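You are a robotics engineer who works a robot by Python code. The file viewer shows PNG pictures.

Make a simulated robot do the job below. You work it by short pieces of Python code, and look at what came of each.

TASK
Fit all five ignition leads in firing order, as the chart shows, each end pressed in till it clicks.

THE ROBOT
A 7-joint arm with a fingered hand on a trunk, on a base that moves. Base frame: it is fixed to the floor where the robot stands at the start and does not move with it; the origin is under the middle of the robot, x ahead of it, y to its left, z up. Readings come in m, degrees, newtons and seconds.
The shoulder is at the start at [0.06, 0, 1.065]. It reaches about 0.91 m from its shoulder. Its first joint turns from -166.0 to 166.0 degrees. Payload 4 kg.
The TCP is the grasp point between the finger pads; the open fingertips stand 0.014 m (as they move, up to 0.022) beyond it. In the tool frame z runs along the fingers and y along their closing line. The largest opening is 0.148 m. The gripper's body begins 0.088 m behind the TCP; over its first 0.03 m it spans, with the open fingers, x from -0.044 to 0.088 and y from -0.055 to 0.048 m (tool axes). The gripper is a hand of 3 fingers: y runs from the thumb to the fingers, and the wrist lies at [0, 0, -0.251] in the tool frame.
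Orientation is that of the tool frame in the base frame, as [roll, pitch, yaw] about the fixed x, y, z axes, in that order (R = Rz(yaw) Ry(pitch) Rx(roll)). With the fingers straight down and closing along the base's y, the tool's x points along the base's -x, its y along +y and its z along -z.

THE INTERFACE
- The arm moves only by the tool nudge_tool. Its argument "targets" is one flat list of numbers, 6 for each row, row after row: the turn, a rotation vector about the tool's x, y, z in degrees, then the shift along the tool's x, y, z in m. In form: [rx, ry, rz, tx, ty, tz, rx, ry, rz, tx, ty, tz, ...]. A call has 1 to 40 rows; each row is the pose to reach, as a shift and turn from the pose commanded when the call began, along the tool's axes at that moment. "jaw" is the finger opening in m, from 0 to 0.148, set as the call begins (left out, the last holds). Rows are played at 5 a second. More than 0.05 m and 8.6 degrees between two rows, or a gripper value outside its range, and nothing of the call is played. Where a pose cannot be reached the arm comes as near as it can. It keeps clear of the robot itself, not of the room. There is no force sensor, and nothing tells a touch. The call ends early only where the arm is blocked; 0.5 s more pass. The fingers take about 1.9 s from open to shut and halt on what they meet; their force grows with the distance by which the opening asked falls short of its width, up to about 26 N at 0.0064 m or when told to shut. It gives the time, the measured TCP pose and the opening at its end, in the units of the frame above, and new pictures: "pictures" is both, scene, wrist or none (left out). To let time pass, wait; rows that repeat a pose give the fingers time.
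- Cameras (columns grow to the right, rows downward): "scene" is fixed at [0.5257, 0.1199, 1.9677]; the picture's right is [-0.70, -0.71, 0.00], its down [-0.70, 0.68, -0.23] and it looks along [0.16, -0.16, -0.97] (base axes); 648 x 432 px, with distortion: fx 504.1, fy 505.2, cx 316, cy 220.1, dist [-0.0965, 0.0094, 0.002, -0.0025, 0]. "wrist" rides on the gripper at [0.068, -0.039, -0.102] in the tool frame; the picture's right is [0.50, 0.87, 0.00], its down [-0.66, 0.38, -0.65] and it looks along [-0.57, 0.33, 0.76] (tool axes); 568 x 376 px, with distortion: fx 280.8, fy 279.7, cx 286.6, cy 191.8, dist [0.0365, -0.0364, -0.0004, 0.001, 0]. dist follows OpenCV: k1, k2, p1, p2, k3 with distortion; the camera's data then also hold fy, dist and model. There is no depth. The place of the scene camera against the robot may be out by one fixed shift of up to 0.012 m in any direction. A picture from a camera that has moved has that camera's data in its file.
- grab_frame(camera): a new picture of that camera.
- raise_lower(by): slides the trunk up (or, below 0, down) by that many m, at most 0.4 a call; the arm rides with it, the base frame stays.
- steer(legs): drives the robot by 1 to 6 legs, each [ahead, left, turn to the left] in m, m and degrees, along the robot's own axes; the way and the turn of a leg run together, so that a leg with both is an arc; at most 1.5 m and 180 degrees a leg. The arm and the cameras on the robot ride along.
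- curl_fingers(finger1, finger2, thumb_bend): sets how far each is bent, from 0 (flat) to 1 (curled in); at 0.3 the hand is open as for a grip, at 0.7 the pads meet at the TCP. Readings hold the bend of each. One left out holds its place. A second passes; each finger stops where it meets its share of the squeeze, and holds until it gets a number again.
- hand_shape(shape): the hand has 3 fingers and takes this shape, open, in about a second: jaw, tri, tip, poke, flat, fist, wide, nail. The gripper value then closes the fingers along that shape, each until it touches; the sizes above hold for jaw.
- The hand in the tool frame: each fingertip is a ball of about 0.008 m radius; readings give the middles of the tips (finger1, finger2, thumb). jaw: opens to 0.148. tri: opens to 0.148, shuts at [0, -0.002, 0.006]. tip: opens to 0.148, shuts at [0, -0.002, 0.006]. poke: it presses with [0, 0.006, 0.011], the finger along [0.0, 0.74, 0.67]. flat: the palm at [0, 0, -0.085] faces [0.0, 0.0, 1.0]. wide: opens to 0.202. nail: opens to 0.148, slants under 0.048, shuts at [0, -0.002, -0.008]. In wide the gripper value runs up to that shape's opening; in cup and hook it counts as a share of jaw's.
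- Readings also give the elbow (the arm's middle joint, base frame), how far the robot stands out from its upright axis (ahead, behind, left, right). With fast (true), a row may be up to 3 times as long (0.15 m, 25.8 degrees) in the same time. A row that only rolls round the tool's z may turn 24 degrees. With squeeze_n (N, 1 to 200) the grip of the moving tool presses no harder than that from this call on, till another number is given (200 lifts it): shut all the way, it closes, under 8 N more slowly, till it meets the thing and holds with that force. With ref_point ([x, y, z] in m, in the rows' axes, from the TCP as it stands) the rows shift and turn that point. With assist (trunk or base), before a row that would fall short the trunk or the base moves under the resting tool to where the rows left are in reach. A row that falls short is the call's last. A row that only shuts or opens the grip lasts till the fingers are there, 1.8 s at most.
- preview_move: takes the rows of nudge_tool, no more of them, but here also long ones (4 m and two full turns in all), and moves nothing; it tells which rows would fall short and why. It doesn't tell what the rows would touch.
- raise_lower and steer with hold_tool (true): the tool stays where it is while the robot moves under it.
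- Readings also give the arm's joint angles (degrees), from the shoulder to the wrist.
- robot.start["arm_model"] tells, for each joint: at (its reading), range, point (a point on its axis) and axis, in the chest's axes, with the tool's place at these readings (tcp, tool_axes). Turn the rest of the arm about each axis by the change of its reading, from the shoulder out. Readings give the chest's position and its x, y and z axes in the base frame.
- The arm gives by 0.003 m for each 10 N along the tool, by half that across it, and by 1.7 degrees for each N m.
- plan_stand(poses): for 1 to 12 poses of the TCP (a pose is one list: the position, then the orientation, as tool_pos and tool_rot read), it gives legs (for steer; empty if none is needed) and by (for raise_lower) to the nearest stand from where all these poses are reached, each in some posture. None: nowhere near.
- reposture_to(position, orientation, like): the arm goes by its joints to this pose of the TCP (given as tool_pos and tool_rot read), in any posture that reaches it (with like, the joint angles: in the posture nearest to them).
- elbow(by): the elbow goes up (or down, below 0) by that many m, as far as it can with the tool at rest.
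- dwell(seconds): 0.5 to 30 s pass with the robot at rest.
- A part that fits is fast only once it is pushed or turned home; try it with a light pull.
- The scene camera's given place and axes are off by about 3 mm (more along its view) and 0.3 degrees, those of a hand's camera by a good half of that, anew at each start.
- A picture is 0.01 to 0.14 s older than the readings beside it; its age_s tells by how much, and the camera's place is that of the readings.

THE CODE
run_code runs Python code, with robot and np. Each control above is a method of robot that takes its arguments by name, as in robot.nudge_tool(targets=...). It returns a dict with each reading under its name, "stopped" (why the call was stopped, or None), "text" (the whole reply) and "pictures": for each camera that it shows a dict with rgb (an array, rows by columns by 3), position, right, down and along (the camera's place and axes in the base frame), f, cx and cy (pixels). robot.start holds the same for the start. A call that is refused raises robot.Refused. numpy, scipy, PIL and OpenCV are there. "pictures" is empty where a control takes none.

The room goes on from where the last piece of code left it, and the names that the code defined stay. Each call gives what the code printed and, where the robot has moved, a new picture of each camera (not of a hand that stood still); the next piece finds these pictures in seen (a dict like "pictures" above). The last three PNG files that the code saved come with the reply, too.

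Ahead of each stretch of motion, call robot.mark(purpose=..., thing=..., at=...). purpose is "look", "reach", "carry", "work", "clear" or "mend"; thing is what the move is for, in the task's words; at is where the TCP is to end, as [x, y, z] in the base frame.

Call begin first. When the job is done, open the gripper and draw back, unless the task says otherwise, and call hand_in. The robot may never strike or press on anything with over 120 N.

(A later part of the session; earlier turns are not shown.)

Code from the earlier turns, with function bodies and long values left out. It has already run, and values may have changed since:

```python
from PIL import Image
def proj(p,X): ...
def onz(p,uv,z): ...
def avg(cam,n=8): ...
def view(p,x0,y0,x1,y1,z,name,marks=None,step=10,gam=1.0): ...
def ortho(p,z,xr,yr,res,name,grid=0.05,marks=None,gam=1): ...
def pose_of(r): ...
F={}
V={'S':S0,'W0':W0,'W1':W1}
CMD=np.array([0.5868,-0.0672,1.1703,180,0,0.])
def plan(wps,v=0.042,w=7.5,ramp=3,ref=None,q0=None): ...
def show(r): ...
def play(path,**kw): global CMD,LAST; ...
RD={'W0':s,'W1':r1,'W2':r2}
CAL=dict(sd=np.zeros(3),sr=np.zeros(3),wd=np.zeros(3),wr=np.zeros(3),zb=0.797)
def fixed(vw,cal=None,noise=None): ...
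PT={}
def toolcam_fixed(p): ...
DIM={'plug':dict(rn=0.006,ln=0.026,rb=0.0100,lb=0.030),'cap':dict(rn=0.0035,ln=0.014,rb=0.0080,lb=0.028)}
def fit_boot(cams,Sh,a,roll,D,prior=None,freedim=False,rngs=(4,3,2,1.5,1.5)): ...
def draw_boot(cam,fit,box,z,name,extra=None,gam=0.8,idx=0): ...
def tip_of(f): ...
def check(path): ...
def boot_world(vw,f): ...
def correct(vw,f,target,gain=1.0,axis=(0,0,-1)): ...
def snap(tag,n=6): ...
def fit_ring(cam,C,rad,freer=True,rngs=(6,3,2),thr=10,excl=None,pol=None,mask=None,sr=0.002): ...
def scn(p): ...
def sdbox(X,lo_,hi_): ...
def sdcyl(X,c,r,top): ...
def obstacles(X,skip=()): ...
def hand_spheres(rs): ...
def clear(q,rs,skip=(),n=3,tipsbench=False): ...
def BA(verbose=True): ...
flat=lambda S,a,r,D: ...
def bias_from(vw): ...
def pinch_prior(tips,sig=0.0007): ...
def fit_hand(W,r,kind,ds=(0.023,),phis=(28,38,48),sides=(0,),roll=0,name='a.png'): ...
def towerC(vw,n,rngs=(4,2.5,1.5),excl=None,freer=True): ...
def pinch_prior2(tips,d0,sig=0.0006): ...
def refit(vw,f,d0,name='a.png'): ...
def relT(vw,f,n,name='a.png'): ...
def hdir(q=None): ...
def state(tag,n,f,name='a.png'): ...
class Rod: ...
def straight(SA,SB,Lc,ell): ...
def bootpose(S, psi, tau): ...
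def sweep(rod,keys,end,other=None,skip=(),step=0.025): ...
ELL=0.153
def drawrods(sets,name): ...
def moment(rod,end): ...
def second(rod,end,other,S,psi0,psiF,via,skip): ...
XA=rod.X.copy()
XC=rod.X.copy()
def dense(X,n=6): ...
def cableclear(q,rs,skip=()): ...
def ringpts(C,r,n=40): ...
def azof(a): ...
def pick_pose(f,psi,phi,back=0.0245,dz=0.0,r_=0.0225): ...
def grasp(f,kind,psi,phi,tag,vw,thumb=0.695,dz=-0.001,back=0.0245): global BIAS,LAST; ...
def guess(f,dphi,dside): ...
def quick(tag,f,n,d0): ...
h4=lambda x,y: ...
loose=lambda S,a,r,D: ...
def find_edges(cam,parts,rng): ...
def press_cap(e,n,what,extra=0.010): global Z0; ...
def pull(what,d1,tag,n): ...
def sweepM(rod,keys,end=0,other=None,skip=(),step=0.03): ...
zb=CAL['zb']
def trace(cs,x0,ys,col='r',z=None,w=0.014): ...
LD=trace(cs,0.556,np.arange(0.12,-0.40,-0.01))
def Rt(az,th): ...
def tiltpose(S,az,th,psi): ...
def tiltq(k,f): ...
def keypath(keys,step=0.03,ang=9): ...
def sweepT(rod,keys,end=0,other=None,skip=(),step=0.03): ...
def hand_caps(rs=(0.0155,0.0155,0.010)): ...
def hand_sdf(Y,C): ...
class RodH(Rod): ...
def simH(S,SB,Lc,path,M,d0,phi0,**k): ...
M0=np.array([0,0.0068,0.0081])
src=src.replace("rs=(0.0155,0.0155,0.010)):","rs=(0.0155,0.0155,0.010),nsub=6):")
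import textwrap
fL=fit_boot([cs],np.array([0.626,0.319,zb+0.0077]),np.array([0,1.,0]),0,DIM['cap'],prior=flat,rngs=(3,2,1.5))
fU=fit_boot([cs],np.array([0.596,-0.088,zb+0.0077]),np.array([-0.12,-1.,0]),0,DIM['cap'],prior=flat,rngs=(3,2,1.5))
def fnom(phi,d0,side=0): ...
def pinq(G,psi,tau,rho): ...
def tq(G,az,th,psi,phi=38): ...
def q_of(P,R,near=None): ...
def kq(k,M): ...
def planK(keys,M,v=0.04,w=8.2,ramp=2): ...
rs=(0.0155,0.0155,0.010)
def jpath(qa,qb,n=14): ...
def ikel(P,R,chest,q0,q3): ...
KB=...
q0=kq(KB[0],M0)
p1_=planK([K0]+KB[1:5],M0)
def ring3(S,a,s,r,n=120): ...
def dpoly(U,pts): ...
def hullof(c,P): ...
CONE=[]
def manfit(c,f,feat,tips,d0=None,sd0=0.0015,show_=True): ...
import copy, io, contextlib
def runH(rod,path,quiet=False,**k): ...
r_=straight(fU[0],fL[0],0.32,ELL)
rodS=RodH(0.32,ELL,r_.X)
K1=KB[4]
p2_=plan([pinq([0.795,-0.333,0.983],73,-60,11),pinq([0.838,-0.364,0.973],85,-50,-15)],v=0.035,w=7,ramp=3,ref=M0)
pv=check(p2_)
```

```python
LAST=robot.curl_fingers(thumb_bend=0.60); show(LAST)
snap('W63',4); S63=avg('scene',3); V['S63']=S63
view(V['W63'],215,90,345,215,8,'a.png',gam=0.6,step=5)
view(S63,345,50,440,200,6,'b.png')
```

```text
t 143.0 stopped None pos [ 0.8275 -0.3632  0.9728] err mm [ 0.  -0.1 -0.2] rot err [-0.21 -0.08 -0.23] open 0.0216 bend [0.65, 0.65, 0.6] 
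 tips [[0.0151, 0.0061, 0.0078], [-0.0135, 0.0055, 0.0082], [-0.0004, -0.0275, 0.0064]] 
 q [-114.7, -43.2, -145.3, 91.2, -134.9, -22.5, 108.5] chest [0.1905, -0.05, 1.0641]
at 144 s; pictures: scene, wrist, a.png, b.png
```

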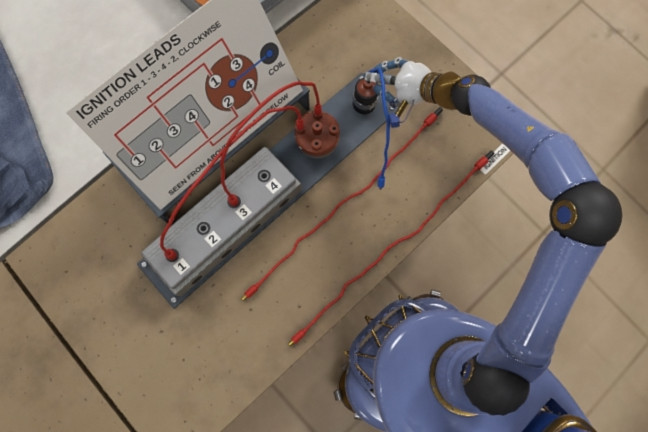

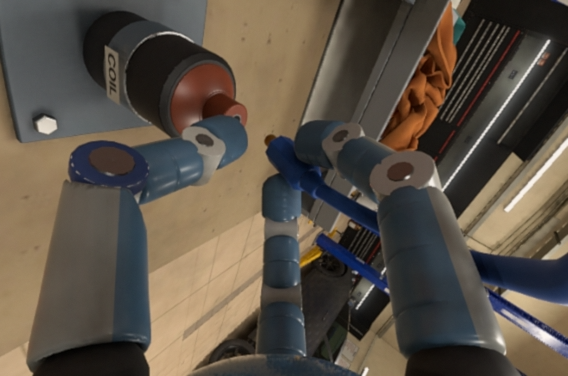

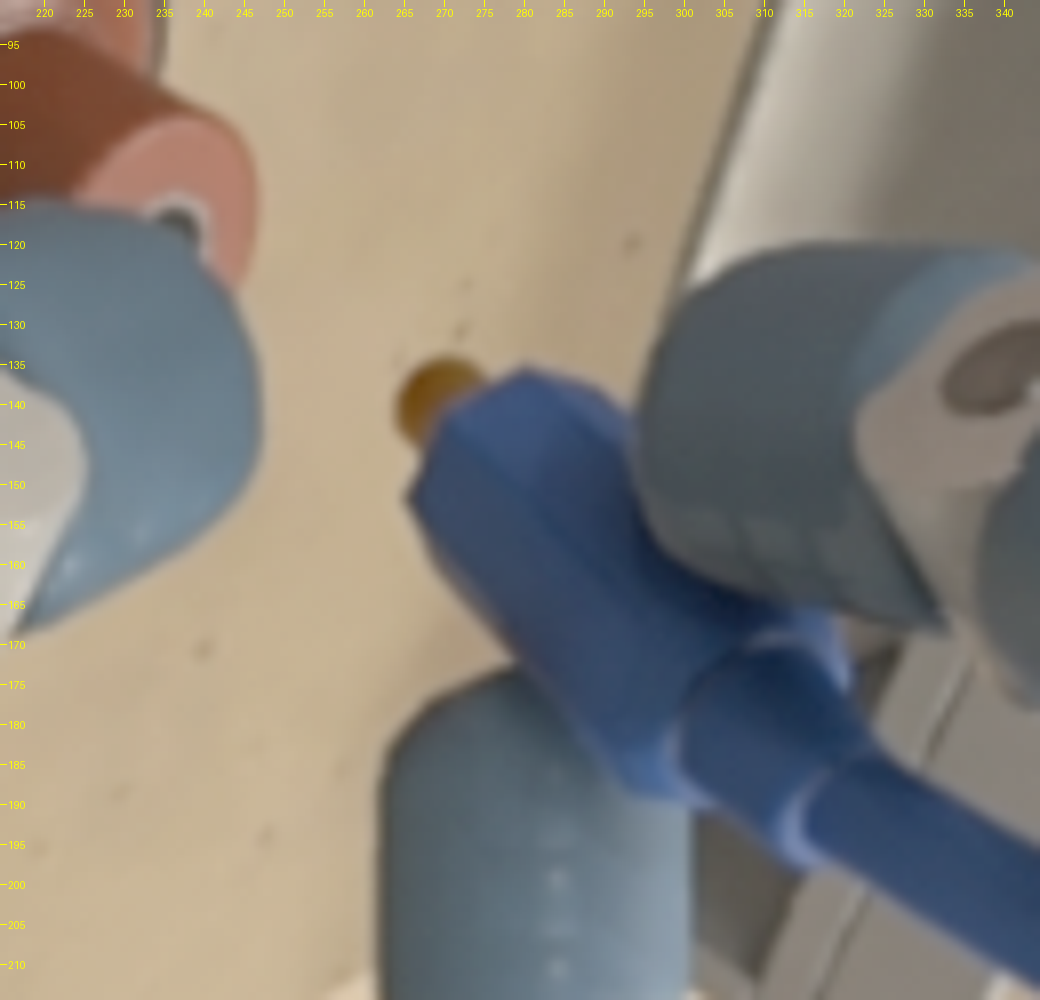

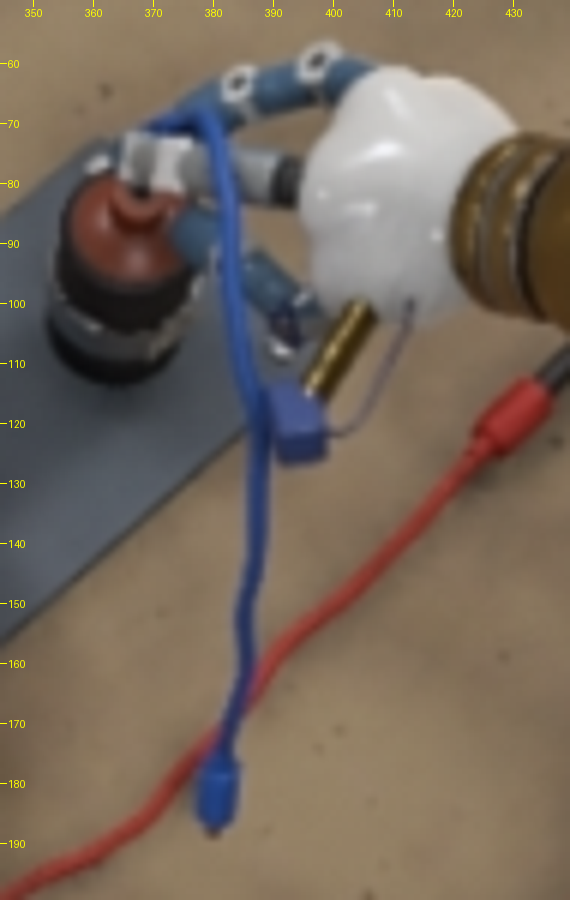

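```python
feat={'pin':[(263.7,140.5),(265.3,136.5),(270,134.0),(274.3,135.8),(265.3,144.3)],'corner':[(280.2,135.0),(289.5,138.0),(265,151.3),(269.5,141.5)],'body':[(292,141),(268.7,160),(274,167),(283,177.5),(291,187),(296,189.3),(319.3,168),(320.6,174)],'r1':[(299,183),(300.7,175.5),(306,171),(311,170),(316,171.5)]}
c=toolcam_fixed(V['W63'])
f63=manfit(c,fnom(24,0.020,-15),feat,RD['W63']['fingertips'],0.020,0.0015)
f63a=refit('W63',f63,0.0205,name=None); print(np.round(tip_of(f63a)*1000,1))
draw_boot(c,f63,(255,120,345,215),11,'a.png',extra=np.r_[proj(c,ring3(*f63[:2],*CONE[0],40)),proj(c,ring3(*f63[:2],*CONE[1],40))],gam=0.5)
C,rd,Y=towerC('W62','co',rngs=(6,4,2.5,1.5)); cw=fixed('W62'); print(C,rd,len(Y),PT['co'],F['co'])
C2,rd2,Y2=fit_ring(cw,C,0.0107,rngs=(4,2.5,1.5),thr=8); print(C2,rd2,len(Y2))
view(V['W62'],210,90,260,145,16,'b.png',marks=list(Y)+list(Y2)+[proj(cw,C),proj(cw,PT['co'])],step=5)
for t_ in('t2','t4','tc'):
    Ct,r_,Y_=fit_ring(fixed('W57'),PT[t_],0.0107,rngs=(3,2,1.5),thr=8); Ci,ri,_=towerC('W57',t_); print(t_,np.round((Ct-PT[t_])*1000,1),r_,np.round((Ci-PT[t_])*1000,1),ri)
print(boot_world('W63',f63),boot_world('W63',f63a))
```

```text
rms 0.96 shoulder [-0.0038 -0.0001  0.0262] phi 25.1 side -13.8 roll 2.7 pinch->shoulder 19.5 off [0.1 2.2 1. ] tip [-6.7 -5.2 37.1] sd [0.34 0.19 0.59 0.16 0.22 1.24]
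score 34.8 shoulder [-0.0041  0.0001  0.0269] phi 24.7 side -14.1 roll 2.4 pinch->shoulder 20.2 off [-0.   2.5  1.2] sd [0.3  0.15 0.56 0.27 0.37]
[-7.2 -4.9 37.8]
[ 0.8461 -0.3644  0.9236] 0.0039144431186084495 90 [ 0.8468 -0.3639  0.9236] {'S': array([368.0014,  81.6048]), 'W36': array([194.4719, 276.2483]), 'W50': array([ 20.9368, 272.6429])}
[ 0.8455 -0.3643  0.9236] 0.010664160310976747 89
t2 [0.5 0.4 0. ] 0.010688037968866557 [0.8 0.2 0. ] 0.004128984522060708
t4 [0.4 0.4 0. ] 0.010533677729383578 [0.8 0.1 0. ] 0.0040057027653872595
tc [ 0.4 -0.1  0. ] 0.0106280885136885 [ 1.2 -0.1  0. ] 0.003983156441406046
(array([ 0.8525, -0.3659,  0.9446]), array([ 0.4076, -0.0424, -0.9122])) (array([ 0.8533, -0.3663,  0.9442]), array([ 0.4126, -0.0497, -0.9095]))
at 144 s; pictures: a.png, b.png
```

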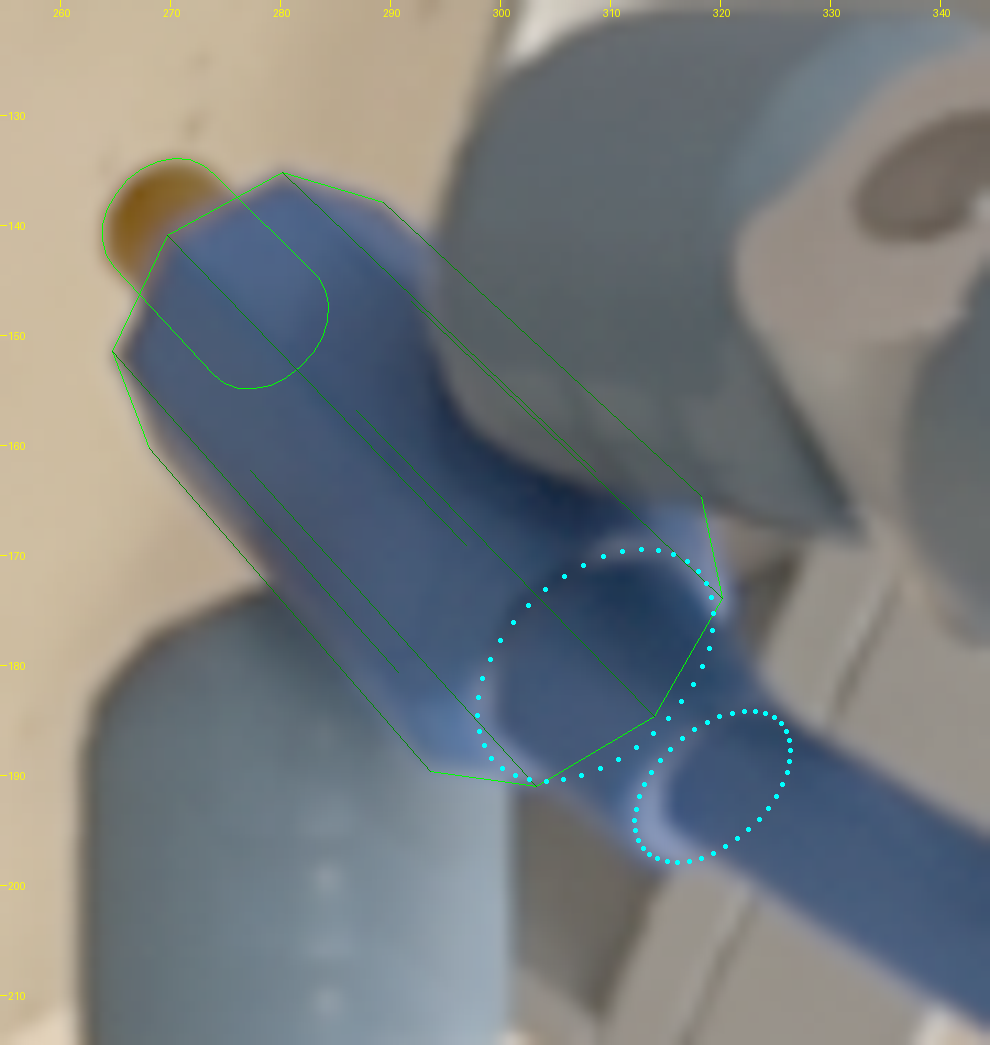

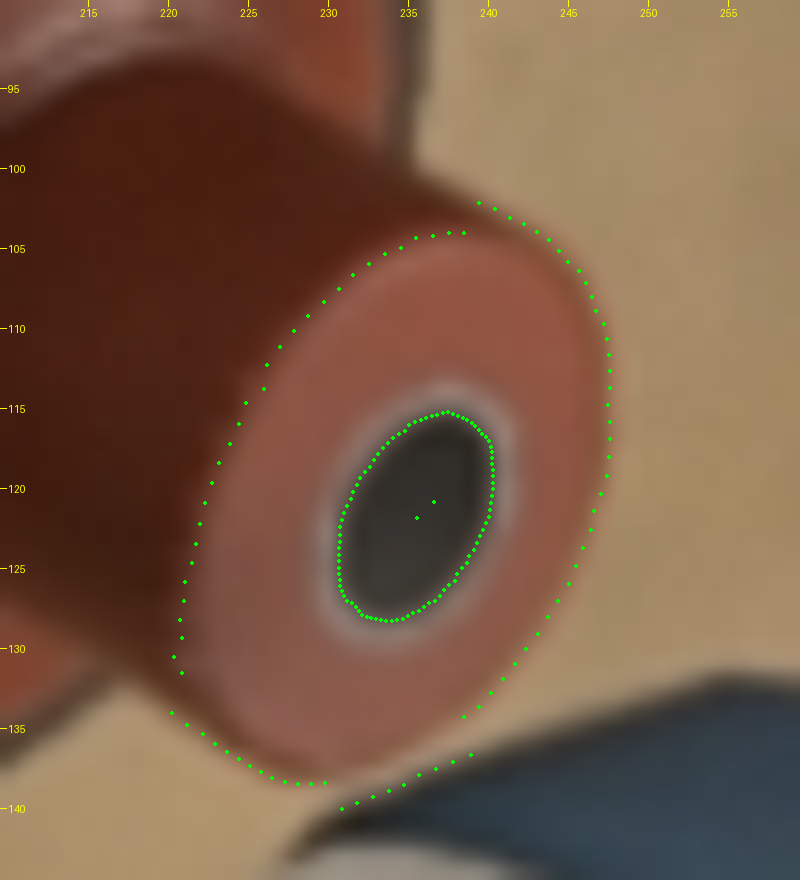

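```python
PT['co']=np.array([0.8461,-0.3644,0.9236])
def axt(az,th): return np.array([np.sin(np.radians(th))*np.cos(np.radians(az)),np.sin(np.radians(th))*np.sin(np.radians(az)),-np.cos(np.radians(th))])
fb=f63a
q=correct('W63',fb,PT['co']+[0,0,0.0045],axis=axt(-3,13)); print(np.round(q,4),clear(q,(0.0155,0.0155,0.0275)))
pth=plan([q],v=0.006,w=3,ramp=2,ref=tip_of(fb)); check(pth)
r=play(pth)
f64,tp,ax,C=quick('W64',fb,'co',0.020)
view(V['W64'],235,105,335,205,10,'a.png',gam=0.6,step=5,marks=[proj(fixed('W64'),C),proj(fixed('W64'),tp),proj(fixed('W64'),PT['co'])])
```

```text
[  0.8265  -0.3625   0.9615  82.1545 -37.9855 -15.8899] [(23.9, 'co', 'th0'), (36.3, 'coilb', 'th0'), (105.0, 'dist', 'th0')]
5 every row is in reach
t 148.5 stopped None pos [ 0.8253 -0.3629  0.9628] err mm [-1.2 -0.4  1.3] rot err [ 0.08 -0.22  0.09] open 0.0216 bend [0.65, 0.65, 0.6] 
 tips [[0.0151, 0.0061, 0.0078], [-0.0135, 0.0055, 0.0082], [-0.0004, -0.0275, 0.0064]] 
 q [-119.7, -45.0, -147.7, 81.7, -162.4, -32.8, 139.0] chest [0.1905, -0.0501, 1.0641]
score 32.4 shoulder [-0.0039  0.001   0.0268] phi 23.1 side -14.0 roll 0.2 pinch->shoulder 19.8 off [0.1 2.7 1.2] sd [0.3  0.15 0.56 0.28 0.38]
co 66 4.0 tip-socket [-0.2  0.3  5.6] axis [ 0.2531 -0.0087 -0.9674] C-map [1.3 0.4 0. ]
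at 149 s; pictures: scene, wrist, a.png
```

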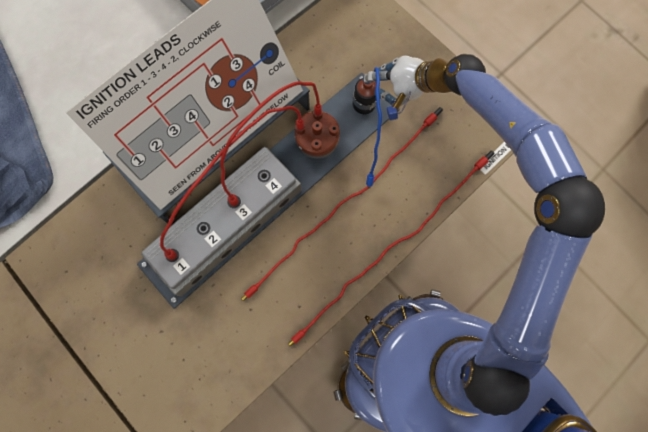

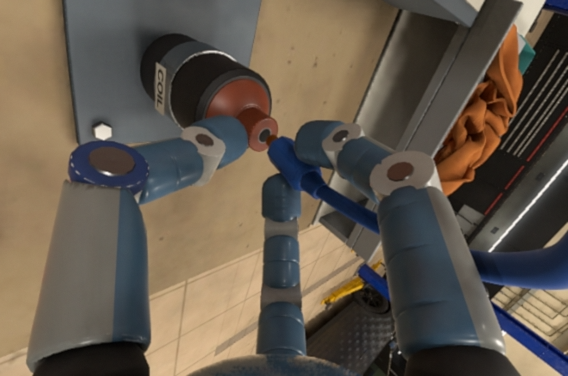

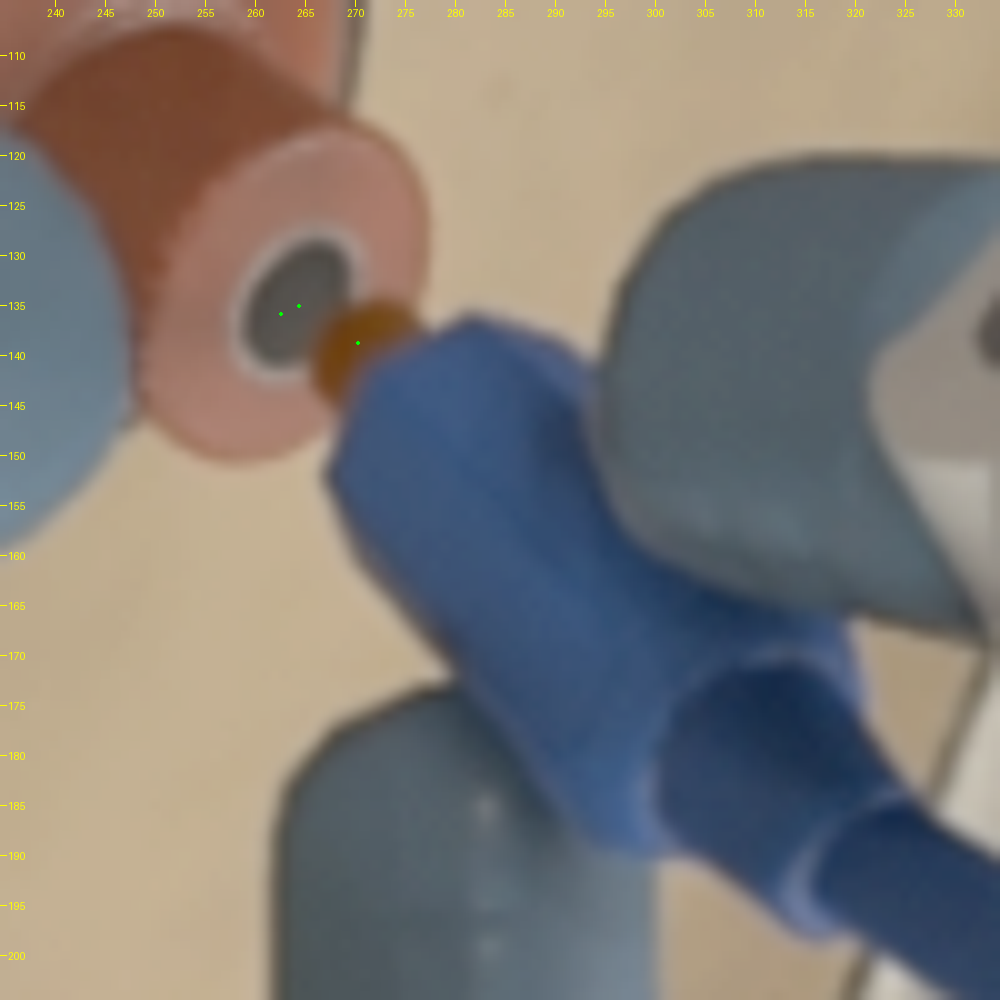

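```python
e=tp-C; Zt=CMD.copy(); Zt[:3]-=e; L=0.0198+0.0124
lat=np.r_[ax[:2]*L,0]; up=L*(1+ax[2])
rows=[Zt+np.r_[lat*s+[0.0003,0,z+up*(1-(1-s)**2)],0,0,0] for s,z in((0,0.003),(0,0.0005),(0.03,-0.0015),(0.2,-0.0028),(0.5,-0.0038),(0.8,-0.0045),(1,-0.005))]
Z0=Zt+np.r_[lat+[0.0003,0,up],0,0,0]
pv=check(rows+[Z0+[0,0,-0.0224,0,0,0]])
if 'every row is in reach' in pv['text']:
    robot.mark(purpose='work',thing='coil lead, coil end',at=list(Z0[:3]+[0,0,-0.0124]))
    r=play(rows)
    state('W65','co',None,'a.png')
```

```text
8 every row is in reach
t 154.4 stopped None pos [ 0.8337 -0.3625  0.9511] err mm [-1.4  0.6 -0.9] rot err [ 0.44 -0.56  0.  ] open 0.0194 bend [0.68, 0.68, 0.6] 
 tips [[0.0097, 0.0067, 0.0058], [-0.0093, 0.0054, 0.0077], [-0.0004, -0.0275, 0.0064]] 
 q [-120.3, -47.0, -147.5, 80.4, -162.8, -32.0, 139.1] chest [0.1905, -0.05, 1.0641]
lag [-0.9 -0.2 -0.6] pinch-mouth [-2.9  0.5 26.4]
at 155 s; pictures: scene, wrist, a.png
```

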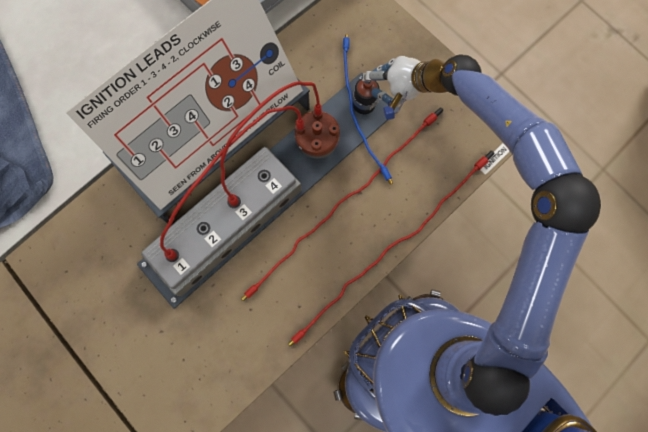

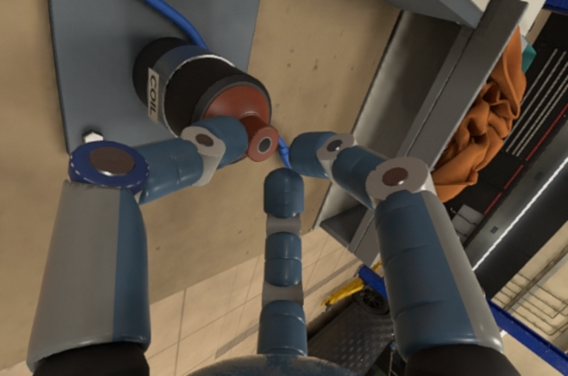

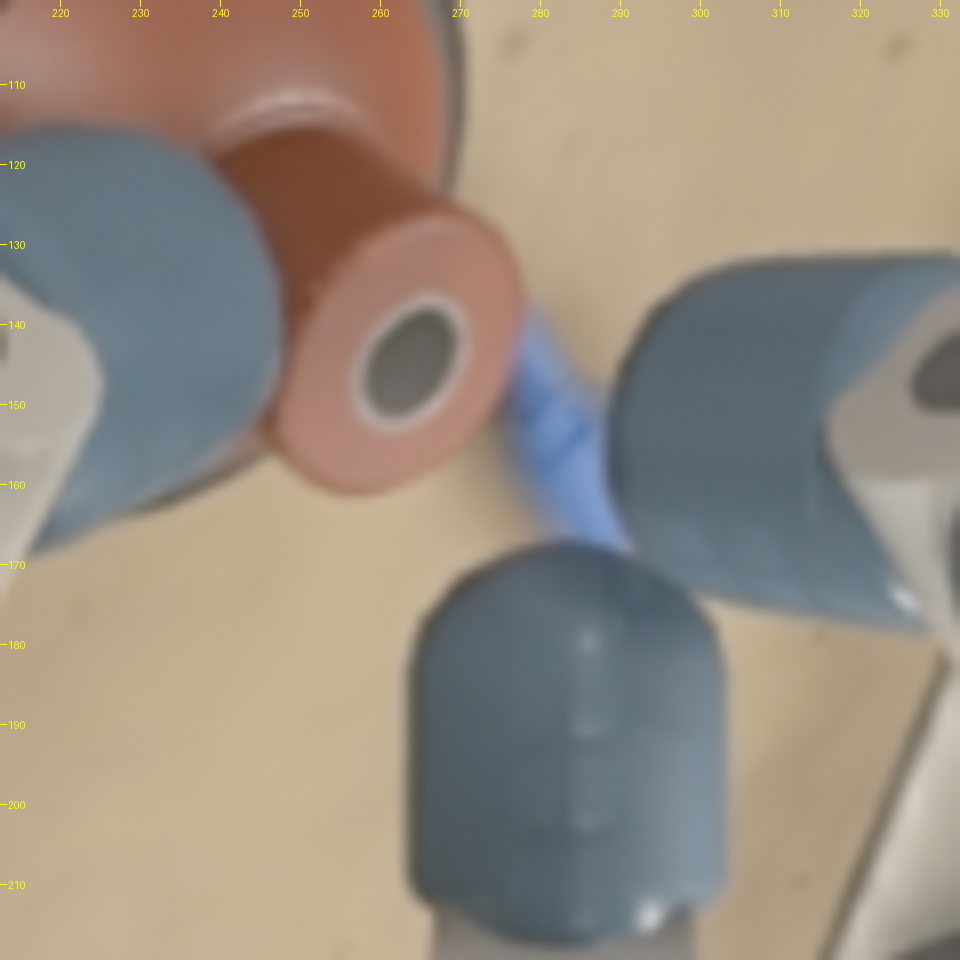

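```python
S65=avg('scene',12); V['S65']=S65; cs=scn(S65); snap('W66',6)
ortho(cs,zb+0.008,(0.56,1.06),(-0.60,0.0),0.0005,'a.png',grid=0.02)
ortho(cs,zb+0.010,(0.62,0.76),(-0.26,-0.11),0.00015,'b.png',grid=0.01)
Image.fromarray(V['W66']['rgb']).resize((1136,752),Image.BICUBIC).save('c.png')
```

```text
at 155 s; pictures: a.png, b.png, c.png
```

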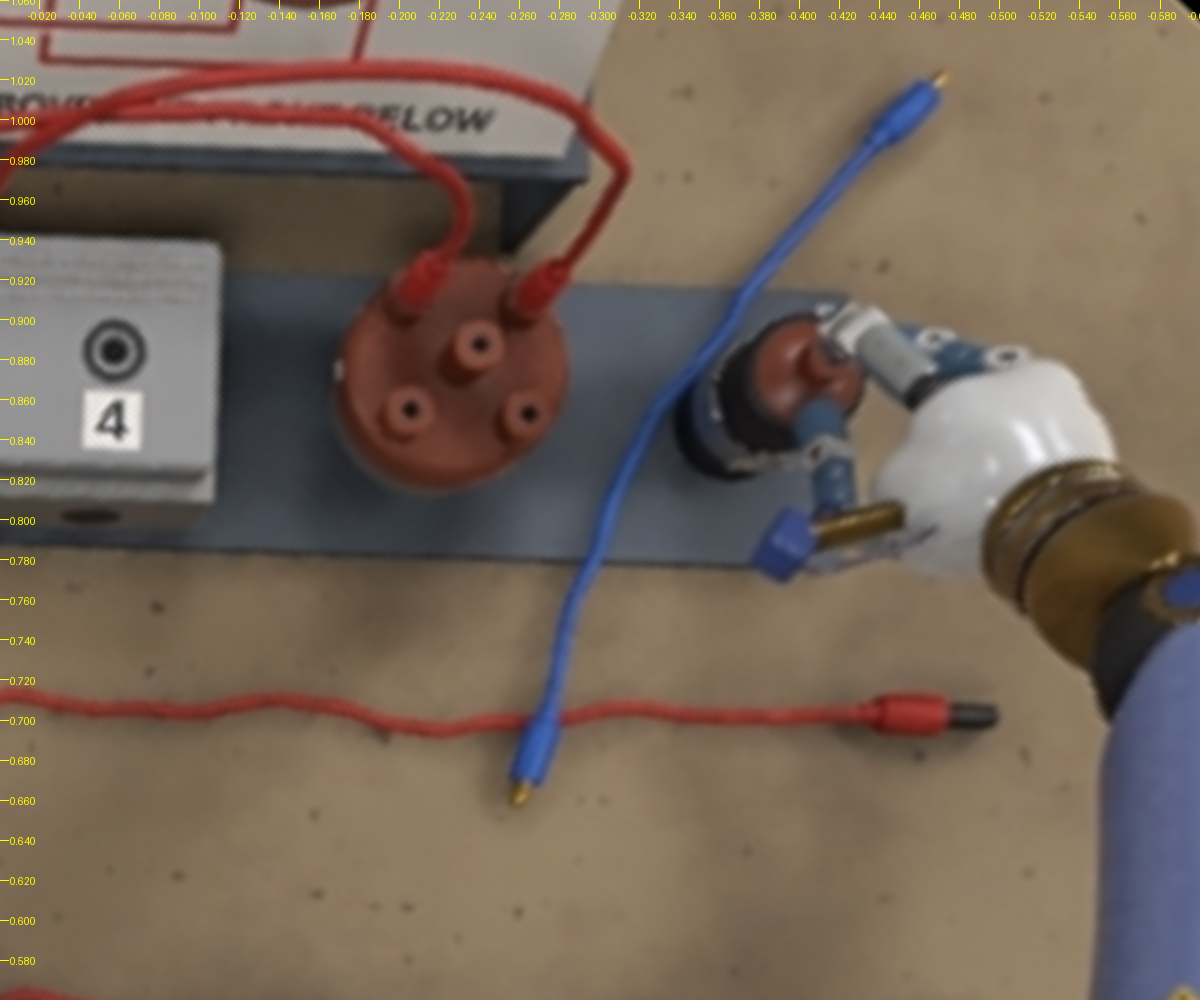

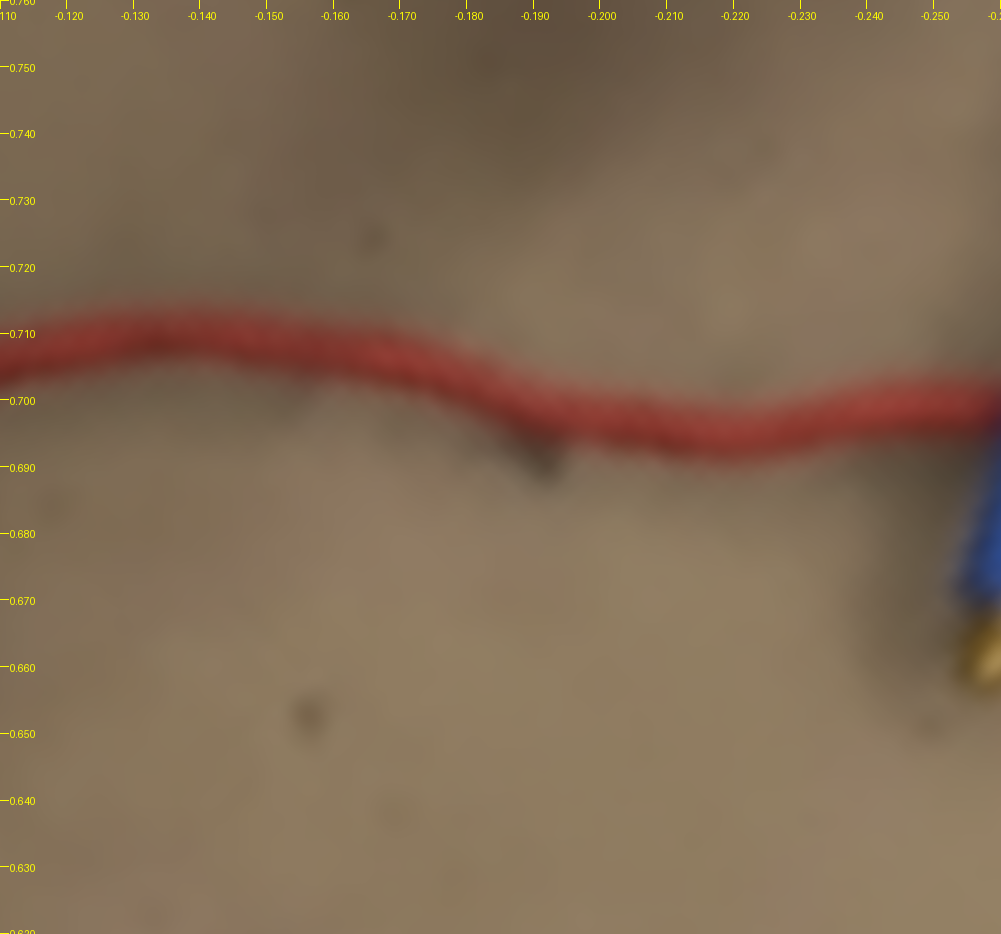

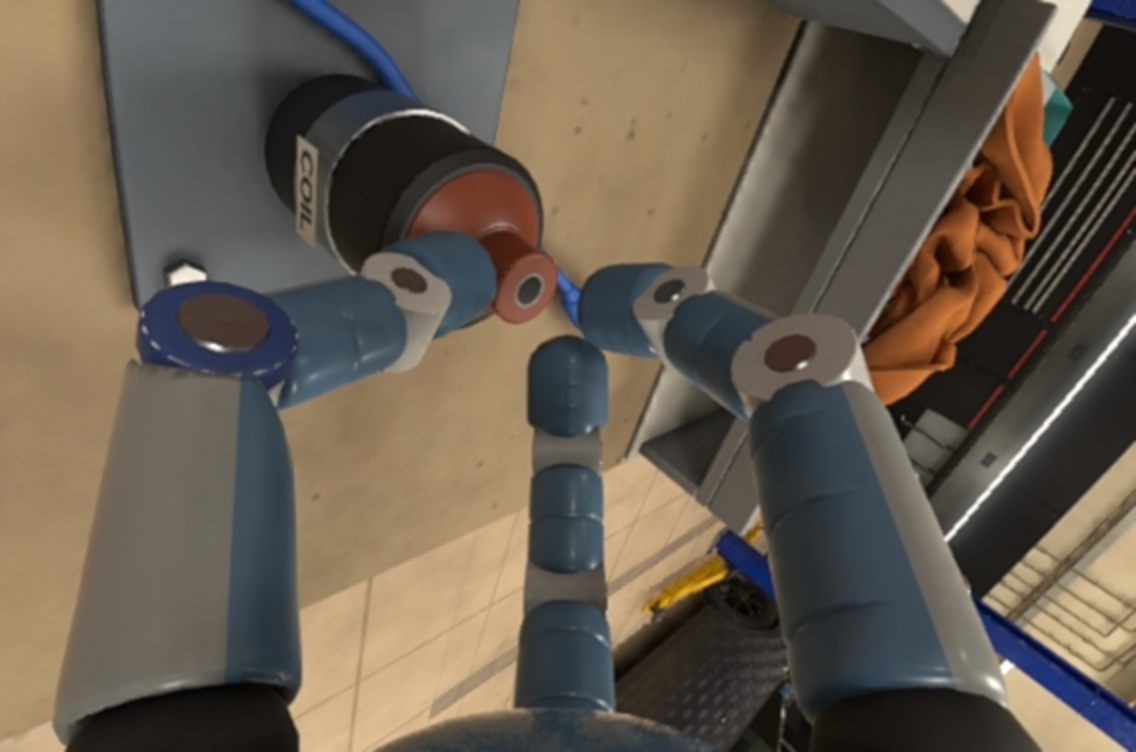

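```python
src2=src.replace("+kside*(1/np.sqrt(max(1-b[0]**2,1e-3))-1)+0.5*kth*max(0,ph-np.radians(phi0))**2","+(kside*(1/np.sqrt(max(1-b[0]**2,1e-3))-1)+0.5*kth*max(0,ph-np.radians(phi0))**2 if not tripod else tripod*(1/max(b@[0,-0.087,0.996],0.05)-1))").replace("nsub=6):","nsub=6,tripod=0):")
exec(textwrap.dedent(src2)); RodH.solveH=solveH
q62=q_of(*pose_of(RD['W63'])); cs63=scn(S63); pic=[]
for mb in (0.03,0.06,0.10):
    rod=copy.deepcopy(rodS); rod.m[-2:]+=mb-0.06
    runH(rod,np.r_[p2_[1::2],[q62]*2],quiet=True,kside=0.13,mu_h=0.5); print(mb,np.round(rod.X[-1],3),proj(cs63,rod.X[-1]),proj(cs63,rod.X[-2])); pic+=list(proj(cs63,rod.X))
view(S63,345,50,440,210,6,'a.png',marks=pic)
```

```text
0.03 [ 0.579 -0.195  0.969] [406.9588 207.8223] [405.3982 188.3434]
0.06 [ 0.624 -0.194  0.888] [385.3408 202.9404] [386.2798 187.9817]
0.1 [ 0.664 -0.203  0.838] [373.1764 193.9988] [374.9994 182.5771]
at 155 s; pictures: a.png
```

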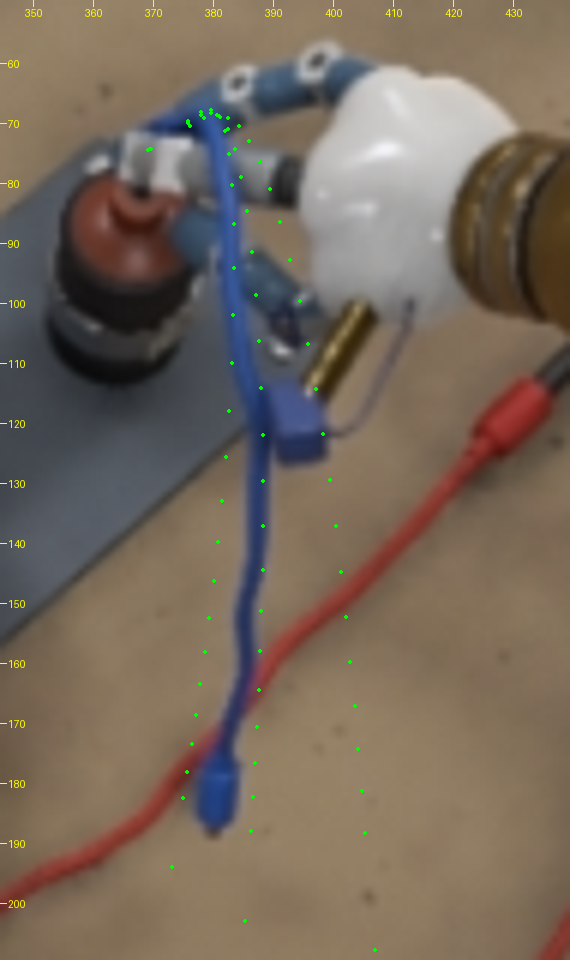

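```python
root=np.array([0.838,-0.364,0.975])
for z in (0.81,0.83,0.85,0.88):
    X=onz(cs63,(380,186.0),z); print('ray',np.round(X,3),'r',np.hypot(*(X-root)[:2]).round(3),'az',azof(X-root).round())
pic=[]
for ell,mb in ((0.153,0.10),(0.153,0.14),(0.153,0.19),(0.14,0.06),(0.14,0.10),(0.128,0.06)):
    rod=copy.deepcopy(rodS); rod.m[-2:]+=mb-0.06; rod.ell=ell; rod.m[-1]*=1
    runH(rod,np.r_[p2_[1::3],[q62]*2],quiet=True,kside=0.13*(ell/0.153)**3,mu_h=0.5); X=rod.X[-1]
    print(ell,mb,np.round(X,3),'r',np.hypot(*(X-root)[:2]).round(3),'az',azof(X-root).round(),'pitch',np.degrees(np.arcsin(-rod.T[-1][2])).round(),proj(cs63,X),proj(cs63,rod.X[-2]))
view(S63,365,165,395,195,30,'a.png',step=5)
```

```text
ray [ 0.67  -0.238  0.81 ] r 0.21 az 143.0
ray [ 0.667 -0.231  0.83 ] r 0.216 az 142.0
ray [ 0.665 -0.225  0.85 ] r 0.222 az 141.0
ray [ 0.661 -0.216  0.88 ] r 0.231 az 140.0
0.153 0.1 [ 0.664 -0.203  0.838] r 0.237 az 137.0 pitch 69.0 [373.1117 193.9649] [374.9397 182.5537]
0.153 0.14 [ 0.684 -0.22   0.806] r 0.211 az 137.0 pitch 77.0 [370.4373 187.4305] [372.2955 178.1054]
0.153 0.19 [ 0.701 -0.196  0.804] r 0.217 az 129.0 pitch 74.0 [358.3382 189.7156] [361.5654 180.0329]
0.14 0.06 [ 0.66  -0.202  0.848] r 0.241 az 138.0 pitch 66.0 [374.5343 194.3856] [376.2558 182.2389]
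0.14 0.1 [ 0.686 -0.224  0.81 ] r 0.207 az 137.0 pitch 76.0 [371.1436 185.2618] [372.9638 175.8584]
0.128 0.06 [ 0.684 -0.222  0.819] r 0.209 az 137.0 pitch 74.0 [371.672  185.1722] [373.4596 175.2039]
at 155 s; pictures: a.png
```

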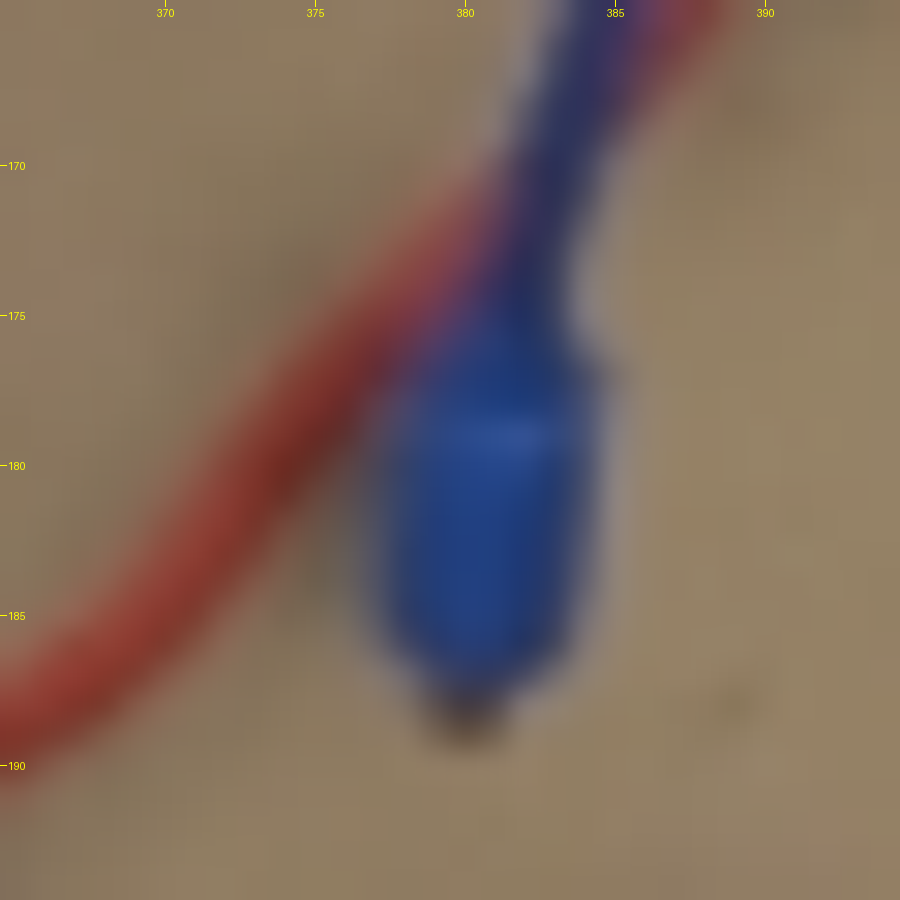

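```python
ELL2=0.146; MB=0.105
def mkrod(SA,SB,Lc):
    r_=straight(SA,SB,Lc,ELL2); rod=RodH(Lc,ELL2,r_.X); rod.m[-2:]+=MB-0.06; rod.m[:2]+=MB-0.06; return rod
for ks in (0.11,0.16):
    rod=mkrod(fU[0],fL[0],0.32); runH(rod,np.r_[[q0],p1_[1:-1:2]],quiet=True,kside=ks,mu_h=0.2); runH(rod,[p1_[-1]],kside=ks,mu_h=0.2)
    runH(rod,p2_[1::3],quiet=True,kside=ks,mu_h=0.5); runH(rod,[q62],kside=ks,mu_h=0.5)
cs=scn(S65)
pr=lambda S,a,r,D:[(a[2]-0.0)/0.05,r/15,(S[2]-CAL['zb']-0.0125)/0.001]
fF=fit_boot([cs],np.array([0.669,-0.262,zb+0.0125]),np.array([-0.956,0.292,0]),0,DIM['cap'],prior=pr,rngs=(3,2,1.5)); print(fF[:3],azof(fF[1]))
LB=trace(cs,0.704,np.arange(0.12,-0.43,-0.01)); print(LB[34:46].round(4))
ortho(cs,zb+0.008,(0.63,0.77),(-0.34,-0.20),0.00015,'a.png',grid=0.01,marks=[fF[0],fF[0]-fF[1]*0.028,fF[0]+fF[1]*0.0124])
```

```text
0 [ 0.74  -0.288  0.953] [ 65. -66.  47.] phi 27 side -16 tilt 72 az 104 | cable az 104 thumb 0 [0.665 0.066 0.802] ['f12'] [ 35.  36. -57.]
0 [ 0.828 -0.363  0.973] [ 85. -50. -15.] phi 31 side -16 tilt 18 az 170 | cable az 134 thumb 0 [ 0.691 -0.207  0.812] ['f12'] [ 42.  34. -63.]
0 [ 0.74  -0.288  0.953] [ 65. -66.  47.] phi 25 side -12 tilt 70 az 108 | cable az 104 thumb 0 [0.665 0.062 0.802] ['f12'] [ 32.  35. -59.]
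0 [ 0.828 -0.363  0.973] [ 85. -50. -15.] phi 30 side -12 tilt 20 az 180 | cable az 138 thumb 0 [ 0.681 -0.213  0.818] ['f12', 'cam'] [ 38.  34. -65.]
(array([ 0.6708, -0.2613,  0.8134]), array([-0.9184,  0.3954, -0.0154]), np.float64(4.689718384308373)) 156.70712319621006
[[ 0.6958 -0.22    0.8047]
 [ 0.6966 -0.23    0.8047]
 [ 0.6988 -0.24    0.8047]
 [ 0.6998 -0.25    0.8047]
 [ 0.7001 -0.26    0.8047]
 [ 0.708  -0.27    0.8047]
 [ 0.7014 -0.28    0.8047]
 [ 0.7028 -0.29    0.8047]
 [ 0.7052 -0.3     0.8047]
 [ 0.7067 -0.31    0.8047]
 [ 0.7067 -0.32    0.8047]
 [ 0.7056 -0.33    0.8047]]
at 155 s; pictures: a.png
```

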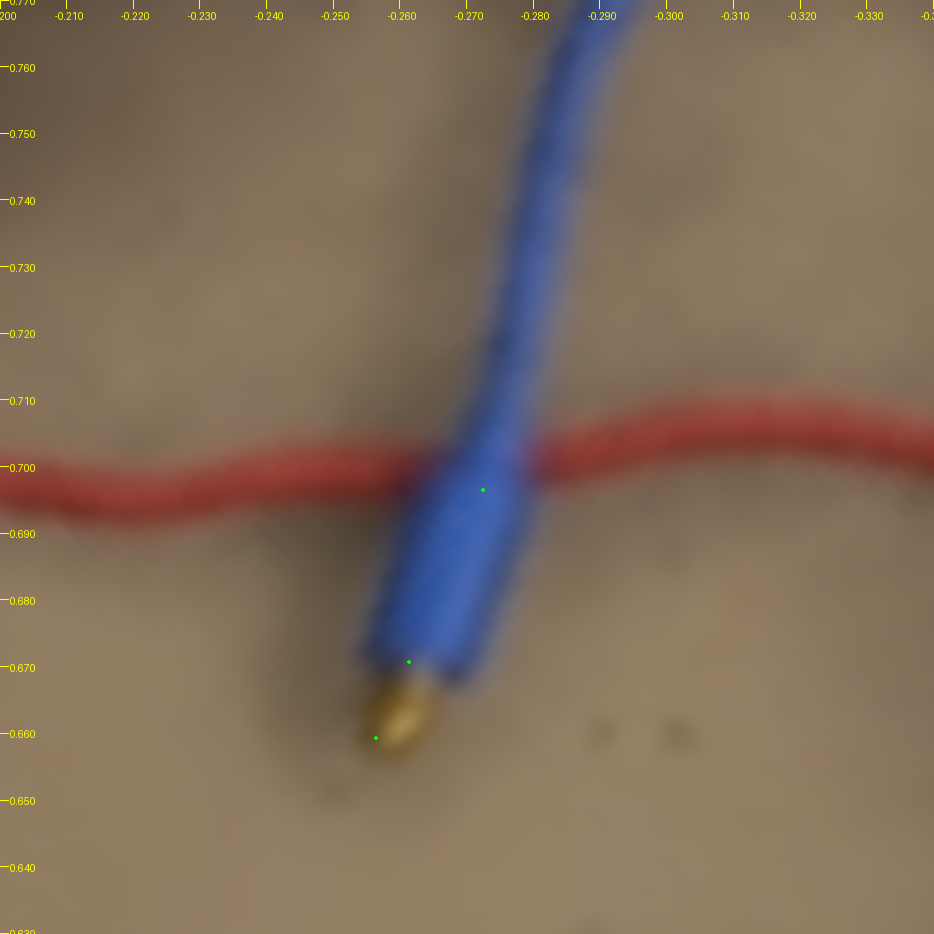

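```python
pts=np.array([[0.6695,-0.2625,0.8138],[0.709,-0.276,0.8128],[0.76,-0.287,0.8112],[0.81,-0.305,0.8108],[0.855,-0.329,0.8108],[0.885,-0.358,0.8108],[0.92,-0.378,0.8108],[0.984,-0.437,0.809],[1.014,-0.466,0.809]])
sL=np.r_[0,np.cumsum(np.linalg.norm(np.diff(pts,axis=0),axis=1))]; print(sL[-1])
def blue0():
    rod=mkrod(pts[0],pts[-1],0.32); l=np.r_[0,np.cumsum(rod.l)]; rod.X=np.c_[[np.interp(l/l[-1]*sL[-1],sL,pts[:,k]) for k in range(3)]].T; return rod
MT=np.array([0,0.0,0.0075])
def runT(rod,path,quiet=False,M=MT,d0=0.0175,**k):
    H=[]
    for i,q in enumerate(path):
        o=rod.solveH(q,M,d0,80,**k); H.append(rod.X.copy()); j=rod.Nh.argmax()
        if not quiet: print(i,np.round(q[:3],3),np.round(q[3:]),'phi %.0f side %.0f tilt %.0f az %.0f | cable az %.0f'%(o['phi'],o['side'],o['tilt'],o['taz'],o['caz']),np.round(o['tail'],3),o['touch'],np.round(rod.Yh[j]*1000) if o['touch'] else '')
    return H
K1=[[0.686,-0.2682,0.8138,-19,90,71,78],[0.672,-0.258,0.826,-25,92,65,66],[0.648,-0.17,0.832,-48,96,42,33]]
pa=planK(K1,MT,v=0.03); rodT=blue0(); H=runT(rodT,np.r_[[kq(K1[0],MT)],pa],kside=0.14)
K2=[K1[-1],[0.65,-0.06,0.885,-62,74,32,30],[0.675,-0.02,0.97,-82,34,45,28],[0.745,-0.08,1.02,-105,8,74,28],[0.835,-0.2,0.985,-110,-8,88,30]]
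pb=planK(K2,MT); rod=copy.deepcopy(rodT); H+=runT(rod,pb,tripod=0.105,mu_h=0.3)
drawrods([(h,(150,150,230),1) for h in H]+[(H[-1],(0,0,255),3),(XA,(255,0,0),2),(XC,(255,0,0),2),(LB,(200,0,0),2),(LD,(200,0,0),2)],'a.png')
```

```text
0.4089218302104294
0 [ 0.687 -0.269  0.821] [71. 12.  0.] phi 80 side 1 tilt 92 az -20 | cable az -23 [ 1.042 -0.418  0.802] [] 
1 [ 0.684 -0.267  0.825] [70. 15.  0.] phi 79 side 0 tilt 94 az -20 | cable az -23 [ 1.042 -0.418  0.802] [] 
2 [ 0.678 -0.263  0.831] [67. 22.  0.] phi 75 side -1 tilt 97 az -23 | cable az -23 [ 1.042 -0.418  0.802] [] 
3 [ 0.673 -0.256  0.833] [64. 29.  0.] phi 70 side -1 tilt 98 az -25 | cable az -24 [ 1.042 -0.418  0.802] [] 
4 [ 0.668 -0.247  0.835] [60. 35. -0.] phi 63 side -2 tilt 99 az -28 | cable az -25 [ 1.041 -0.417  0.802] [] 
5 [ 0.664 -0.236  0.835] [56. 42.  0.] phi 58 side -2 tilt 99 az -31 | cable az -26 [ 1.037 -0.416  0.802] [] 
6 [ 0.66  -0.221  0.836] [53. 48.  0.] phi 52 side -3 tilt 100 az -35 | cable az -28 [ 1.027 -0.412  0.802] [] 
7 [ 0.657 -0.204  0.836] [49. 54. -0.] phi 46 side -3 tilt 100 az -39 | cable az -30 [ 1.015 -0.408  0.802] [] 
8 [ 0.654 -0.185  0.836] [44. 60.  0.] phi 40 side -3 tilt 100 az -42 | cable az -33 [ 1.002 -0.403  0.802] [] 
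9 [ 0.652 -0.175  0.835] [42. 63.  0.] phi 37 side -3 tilt 100 az -44 | cable az -34 [ 0.995 -0.401  0.802] [] 
0 [ 0.652 -0.156  0.843] [40. 61.  0.] phi 20 side -4 tilt 81 az -46 | cable az -37 [ 0.983 -0.397  0.802] [] 
1 [ 0.652 -0.12   0.858] [36. 56. -0.] phi 22 side -4 tilt 78 az -50 | cable az -41 [ 0.963 -0.384  0.802] [] 
2 [ 0.652 -0.084  0.875] [32. 50. -1.] phi 25 side -4 tilt 74 az -54 | cable az -45 [ 0.937 -0.365  0.802] [] 
3 [ 0.652 -0.063  0.893] [29. 43. -4.] phi 27 side -3 tilt 70 az -59 | cable az -48 [ 0.916 -0.349  0.802] [] 
4 [ 0.653 -0.051  0.91 ] [27. 36. -8.] phi 29 side -3 tilt 65 az -63 | cable az -49 [ 0.912 -0.342  0.798] [] 
5 [ 0.656 -0.041  0.926] [ 28.  29. -12.] phi 31 side -2 tilt 60 az -67 | cable az -51 [ 0.911 -0.34   0.798] [] 
6 [ 0.659 -0.032  0.941] [ 30.  21. -15.] phi 34 side -0 tilt 56 az -70 | cable az -52 [ 0.91  -0.338  0.797] [] 
7 [ 0.664 -0.026  0.956] [ 33.  13. -18.] phi 37 side 3 tilt 53 az -75 | cable az -53 [ 0.911 -0.336  0.797] [] 
8 [ 0.67  -0.022  0.97 ] [ 37.   5. -19.] phi 38 side 7 tilt 50 az -80 | cable az -53 [ 0.912 -0.331  0.798] [] 
9 [ 0.677 -0.022  0.983] [ 43.  -4. -20.] phi 39 side 12 tilt 47 az -87 | cable az -53 [ 0.913 -0.322  0.8  ] [] 
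10 [ 0.686 -0.028  0.996] [ 49. -11. -20.] phi 37 side 17 tilt 45 az -94 | cable az -54 [ 0.913 -0.317  0.801] [] 
11 [ 0.698 -0.038  1.008] [ 56. -18. -18.] phi 36 side 21 tilt 43 az -99 | cable az -54 [ 0.913 -0.314  0.802] ['f21'] [-15.  22. -15.]
12 [ 0.712 -0.051  1.018] [ 64. -23. -15.] phi 34 side 22 tilt 39 az -100 | cable az -54 [ 0.914 -0.311  0.804] ['f21'] [-18.  24. -17.]
13 [ 0.729 -0.068  1.025] [ 70. -27. -11.] phi 33 side 22 tilt 34 az -99 | cable az -55 [ 0.914 -0.309  0.805] ['f21'] [-17.  23. -17.]
14 [ 0.751 -0.091  1.026] [ 76. -28.  -6.] phi 32 side 22 tilt 28 az -97 | cable az -55 [ 0.915 -0.308  0.805] ['f21'] [-20.  25. -20.]
15 [ 0.776 -0.121  1.02 ] [ 81. -29.  -1.] phi 30 side 21 tilt 22 az -95 | cable az -55 [ 0.916 -0.308  0.805] ['f21'] [-25.  29. -24.]
16 [ 0.799 -0.152  1.01 ] [ 84. -28.   3.] phi 29 side 20 tilt 17 az -93 | cable az -55 [ 0.917 -0.31   0.803] ['f21'] [-23.  28. -25.]
17 [ 0.821 -0.184  0.998] [ 87. -28.   6.] phi 27 side 19 tilt 13 az -95 | cable az -57 [ 0.925 -0.331  0.803] ['f21'] [-25.  29. -28.]
18 [ 0.832 -0.199  0.992] [ 88. -28.   8.] phi 27 side 19 tilt 11 az -96 | cable az -58 [ 0.935 -0.35   0.803] ['f21'] [-25.  29. -29.]
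at 155 s; pictures: a.png
```

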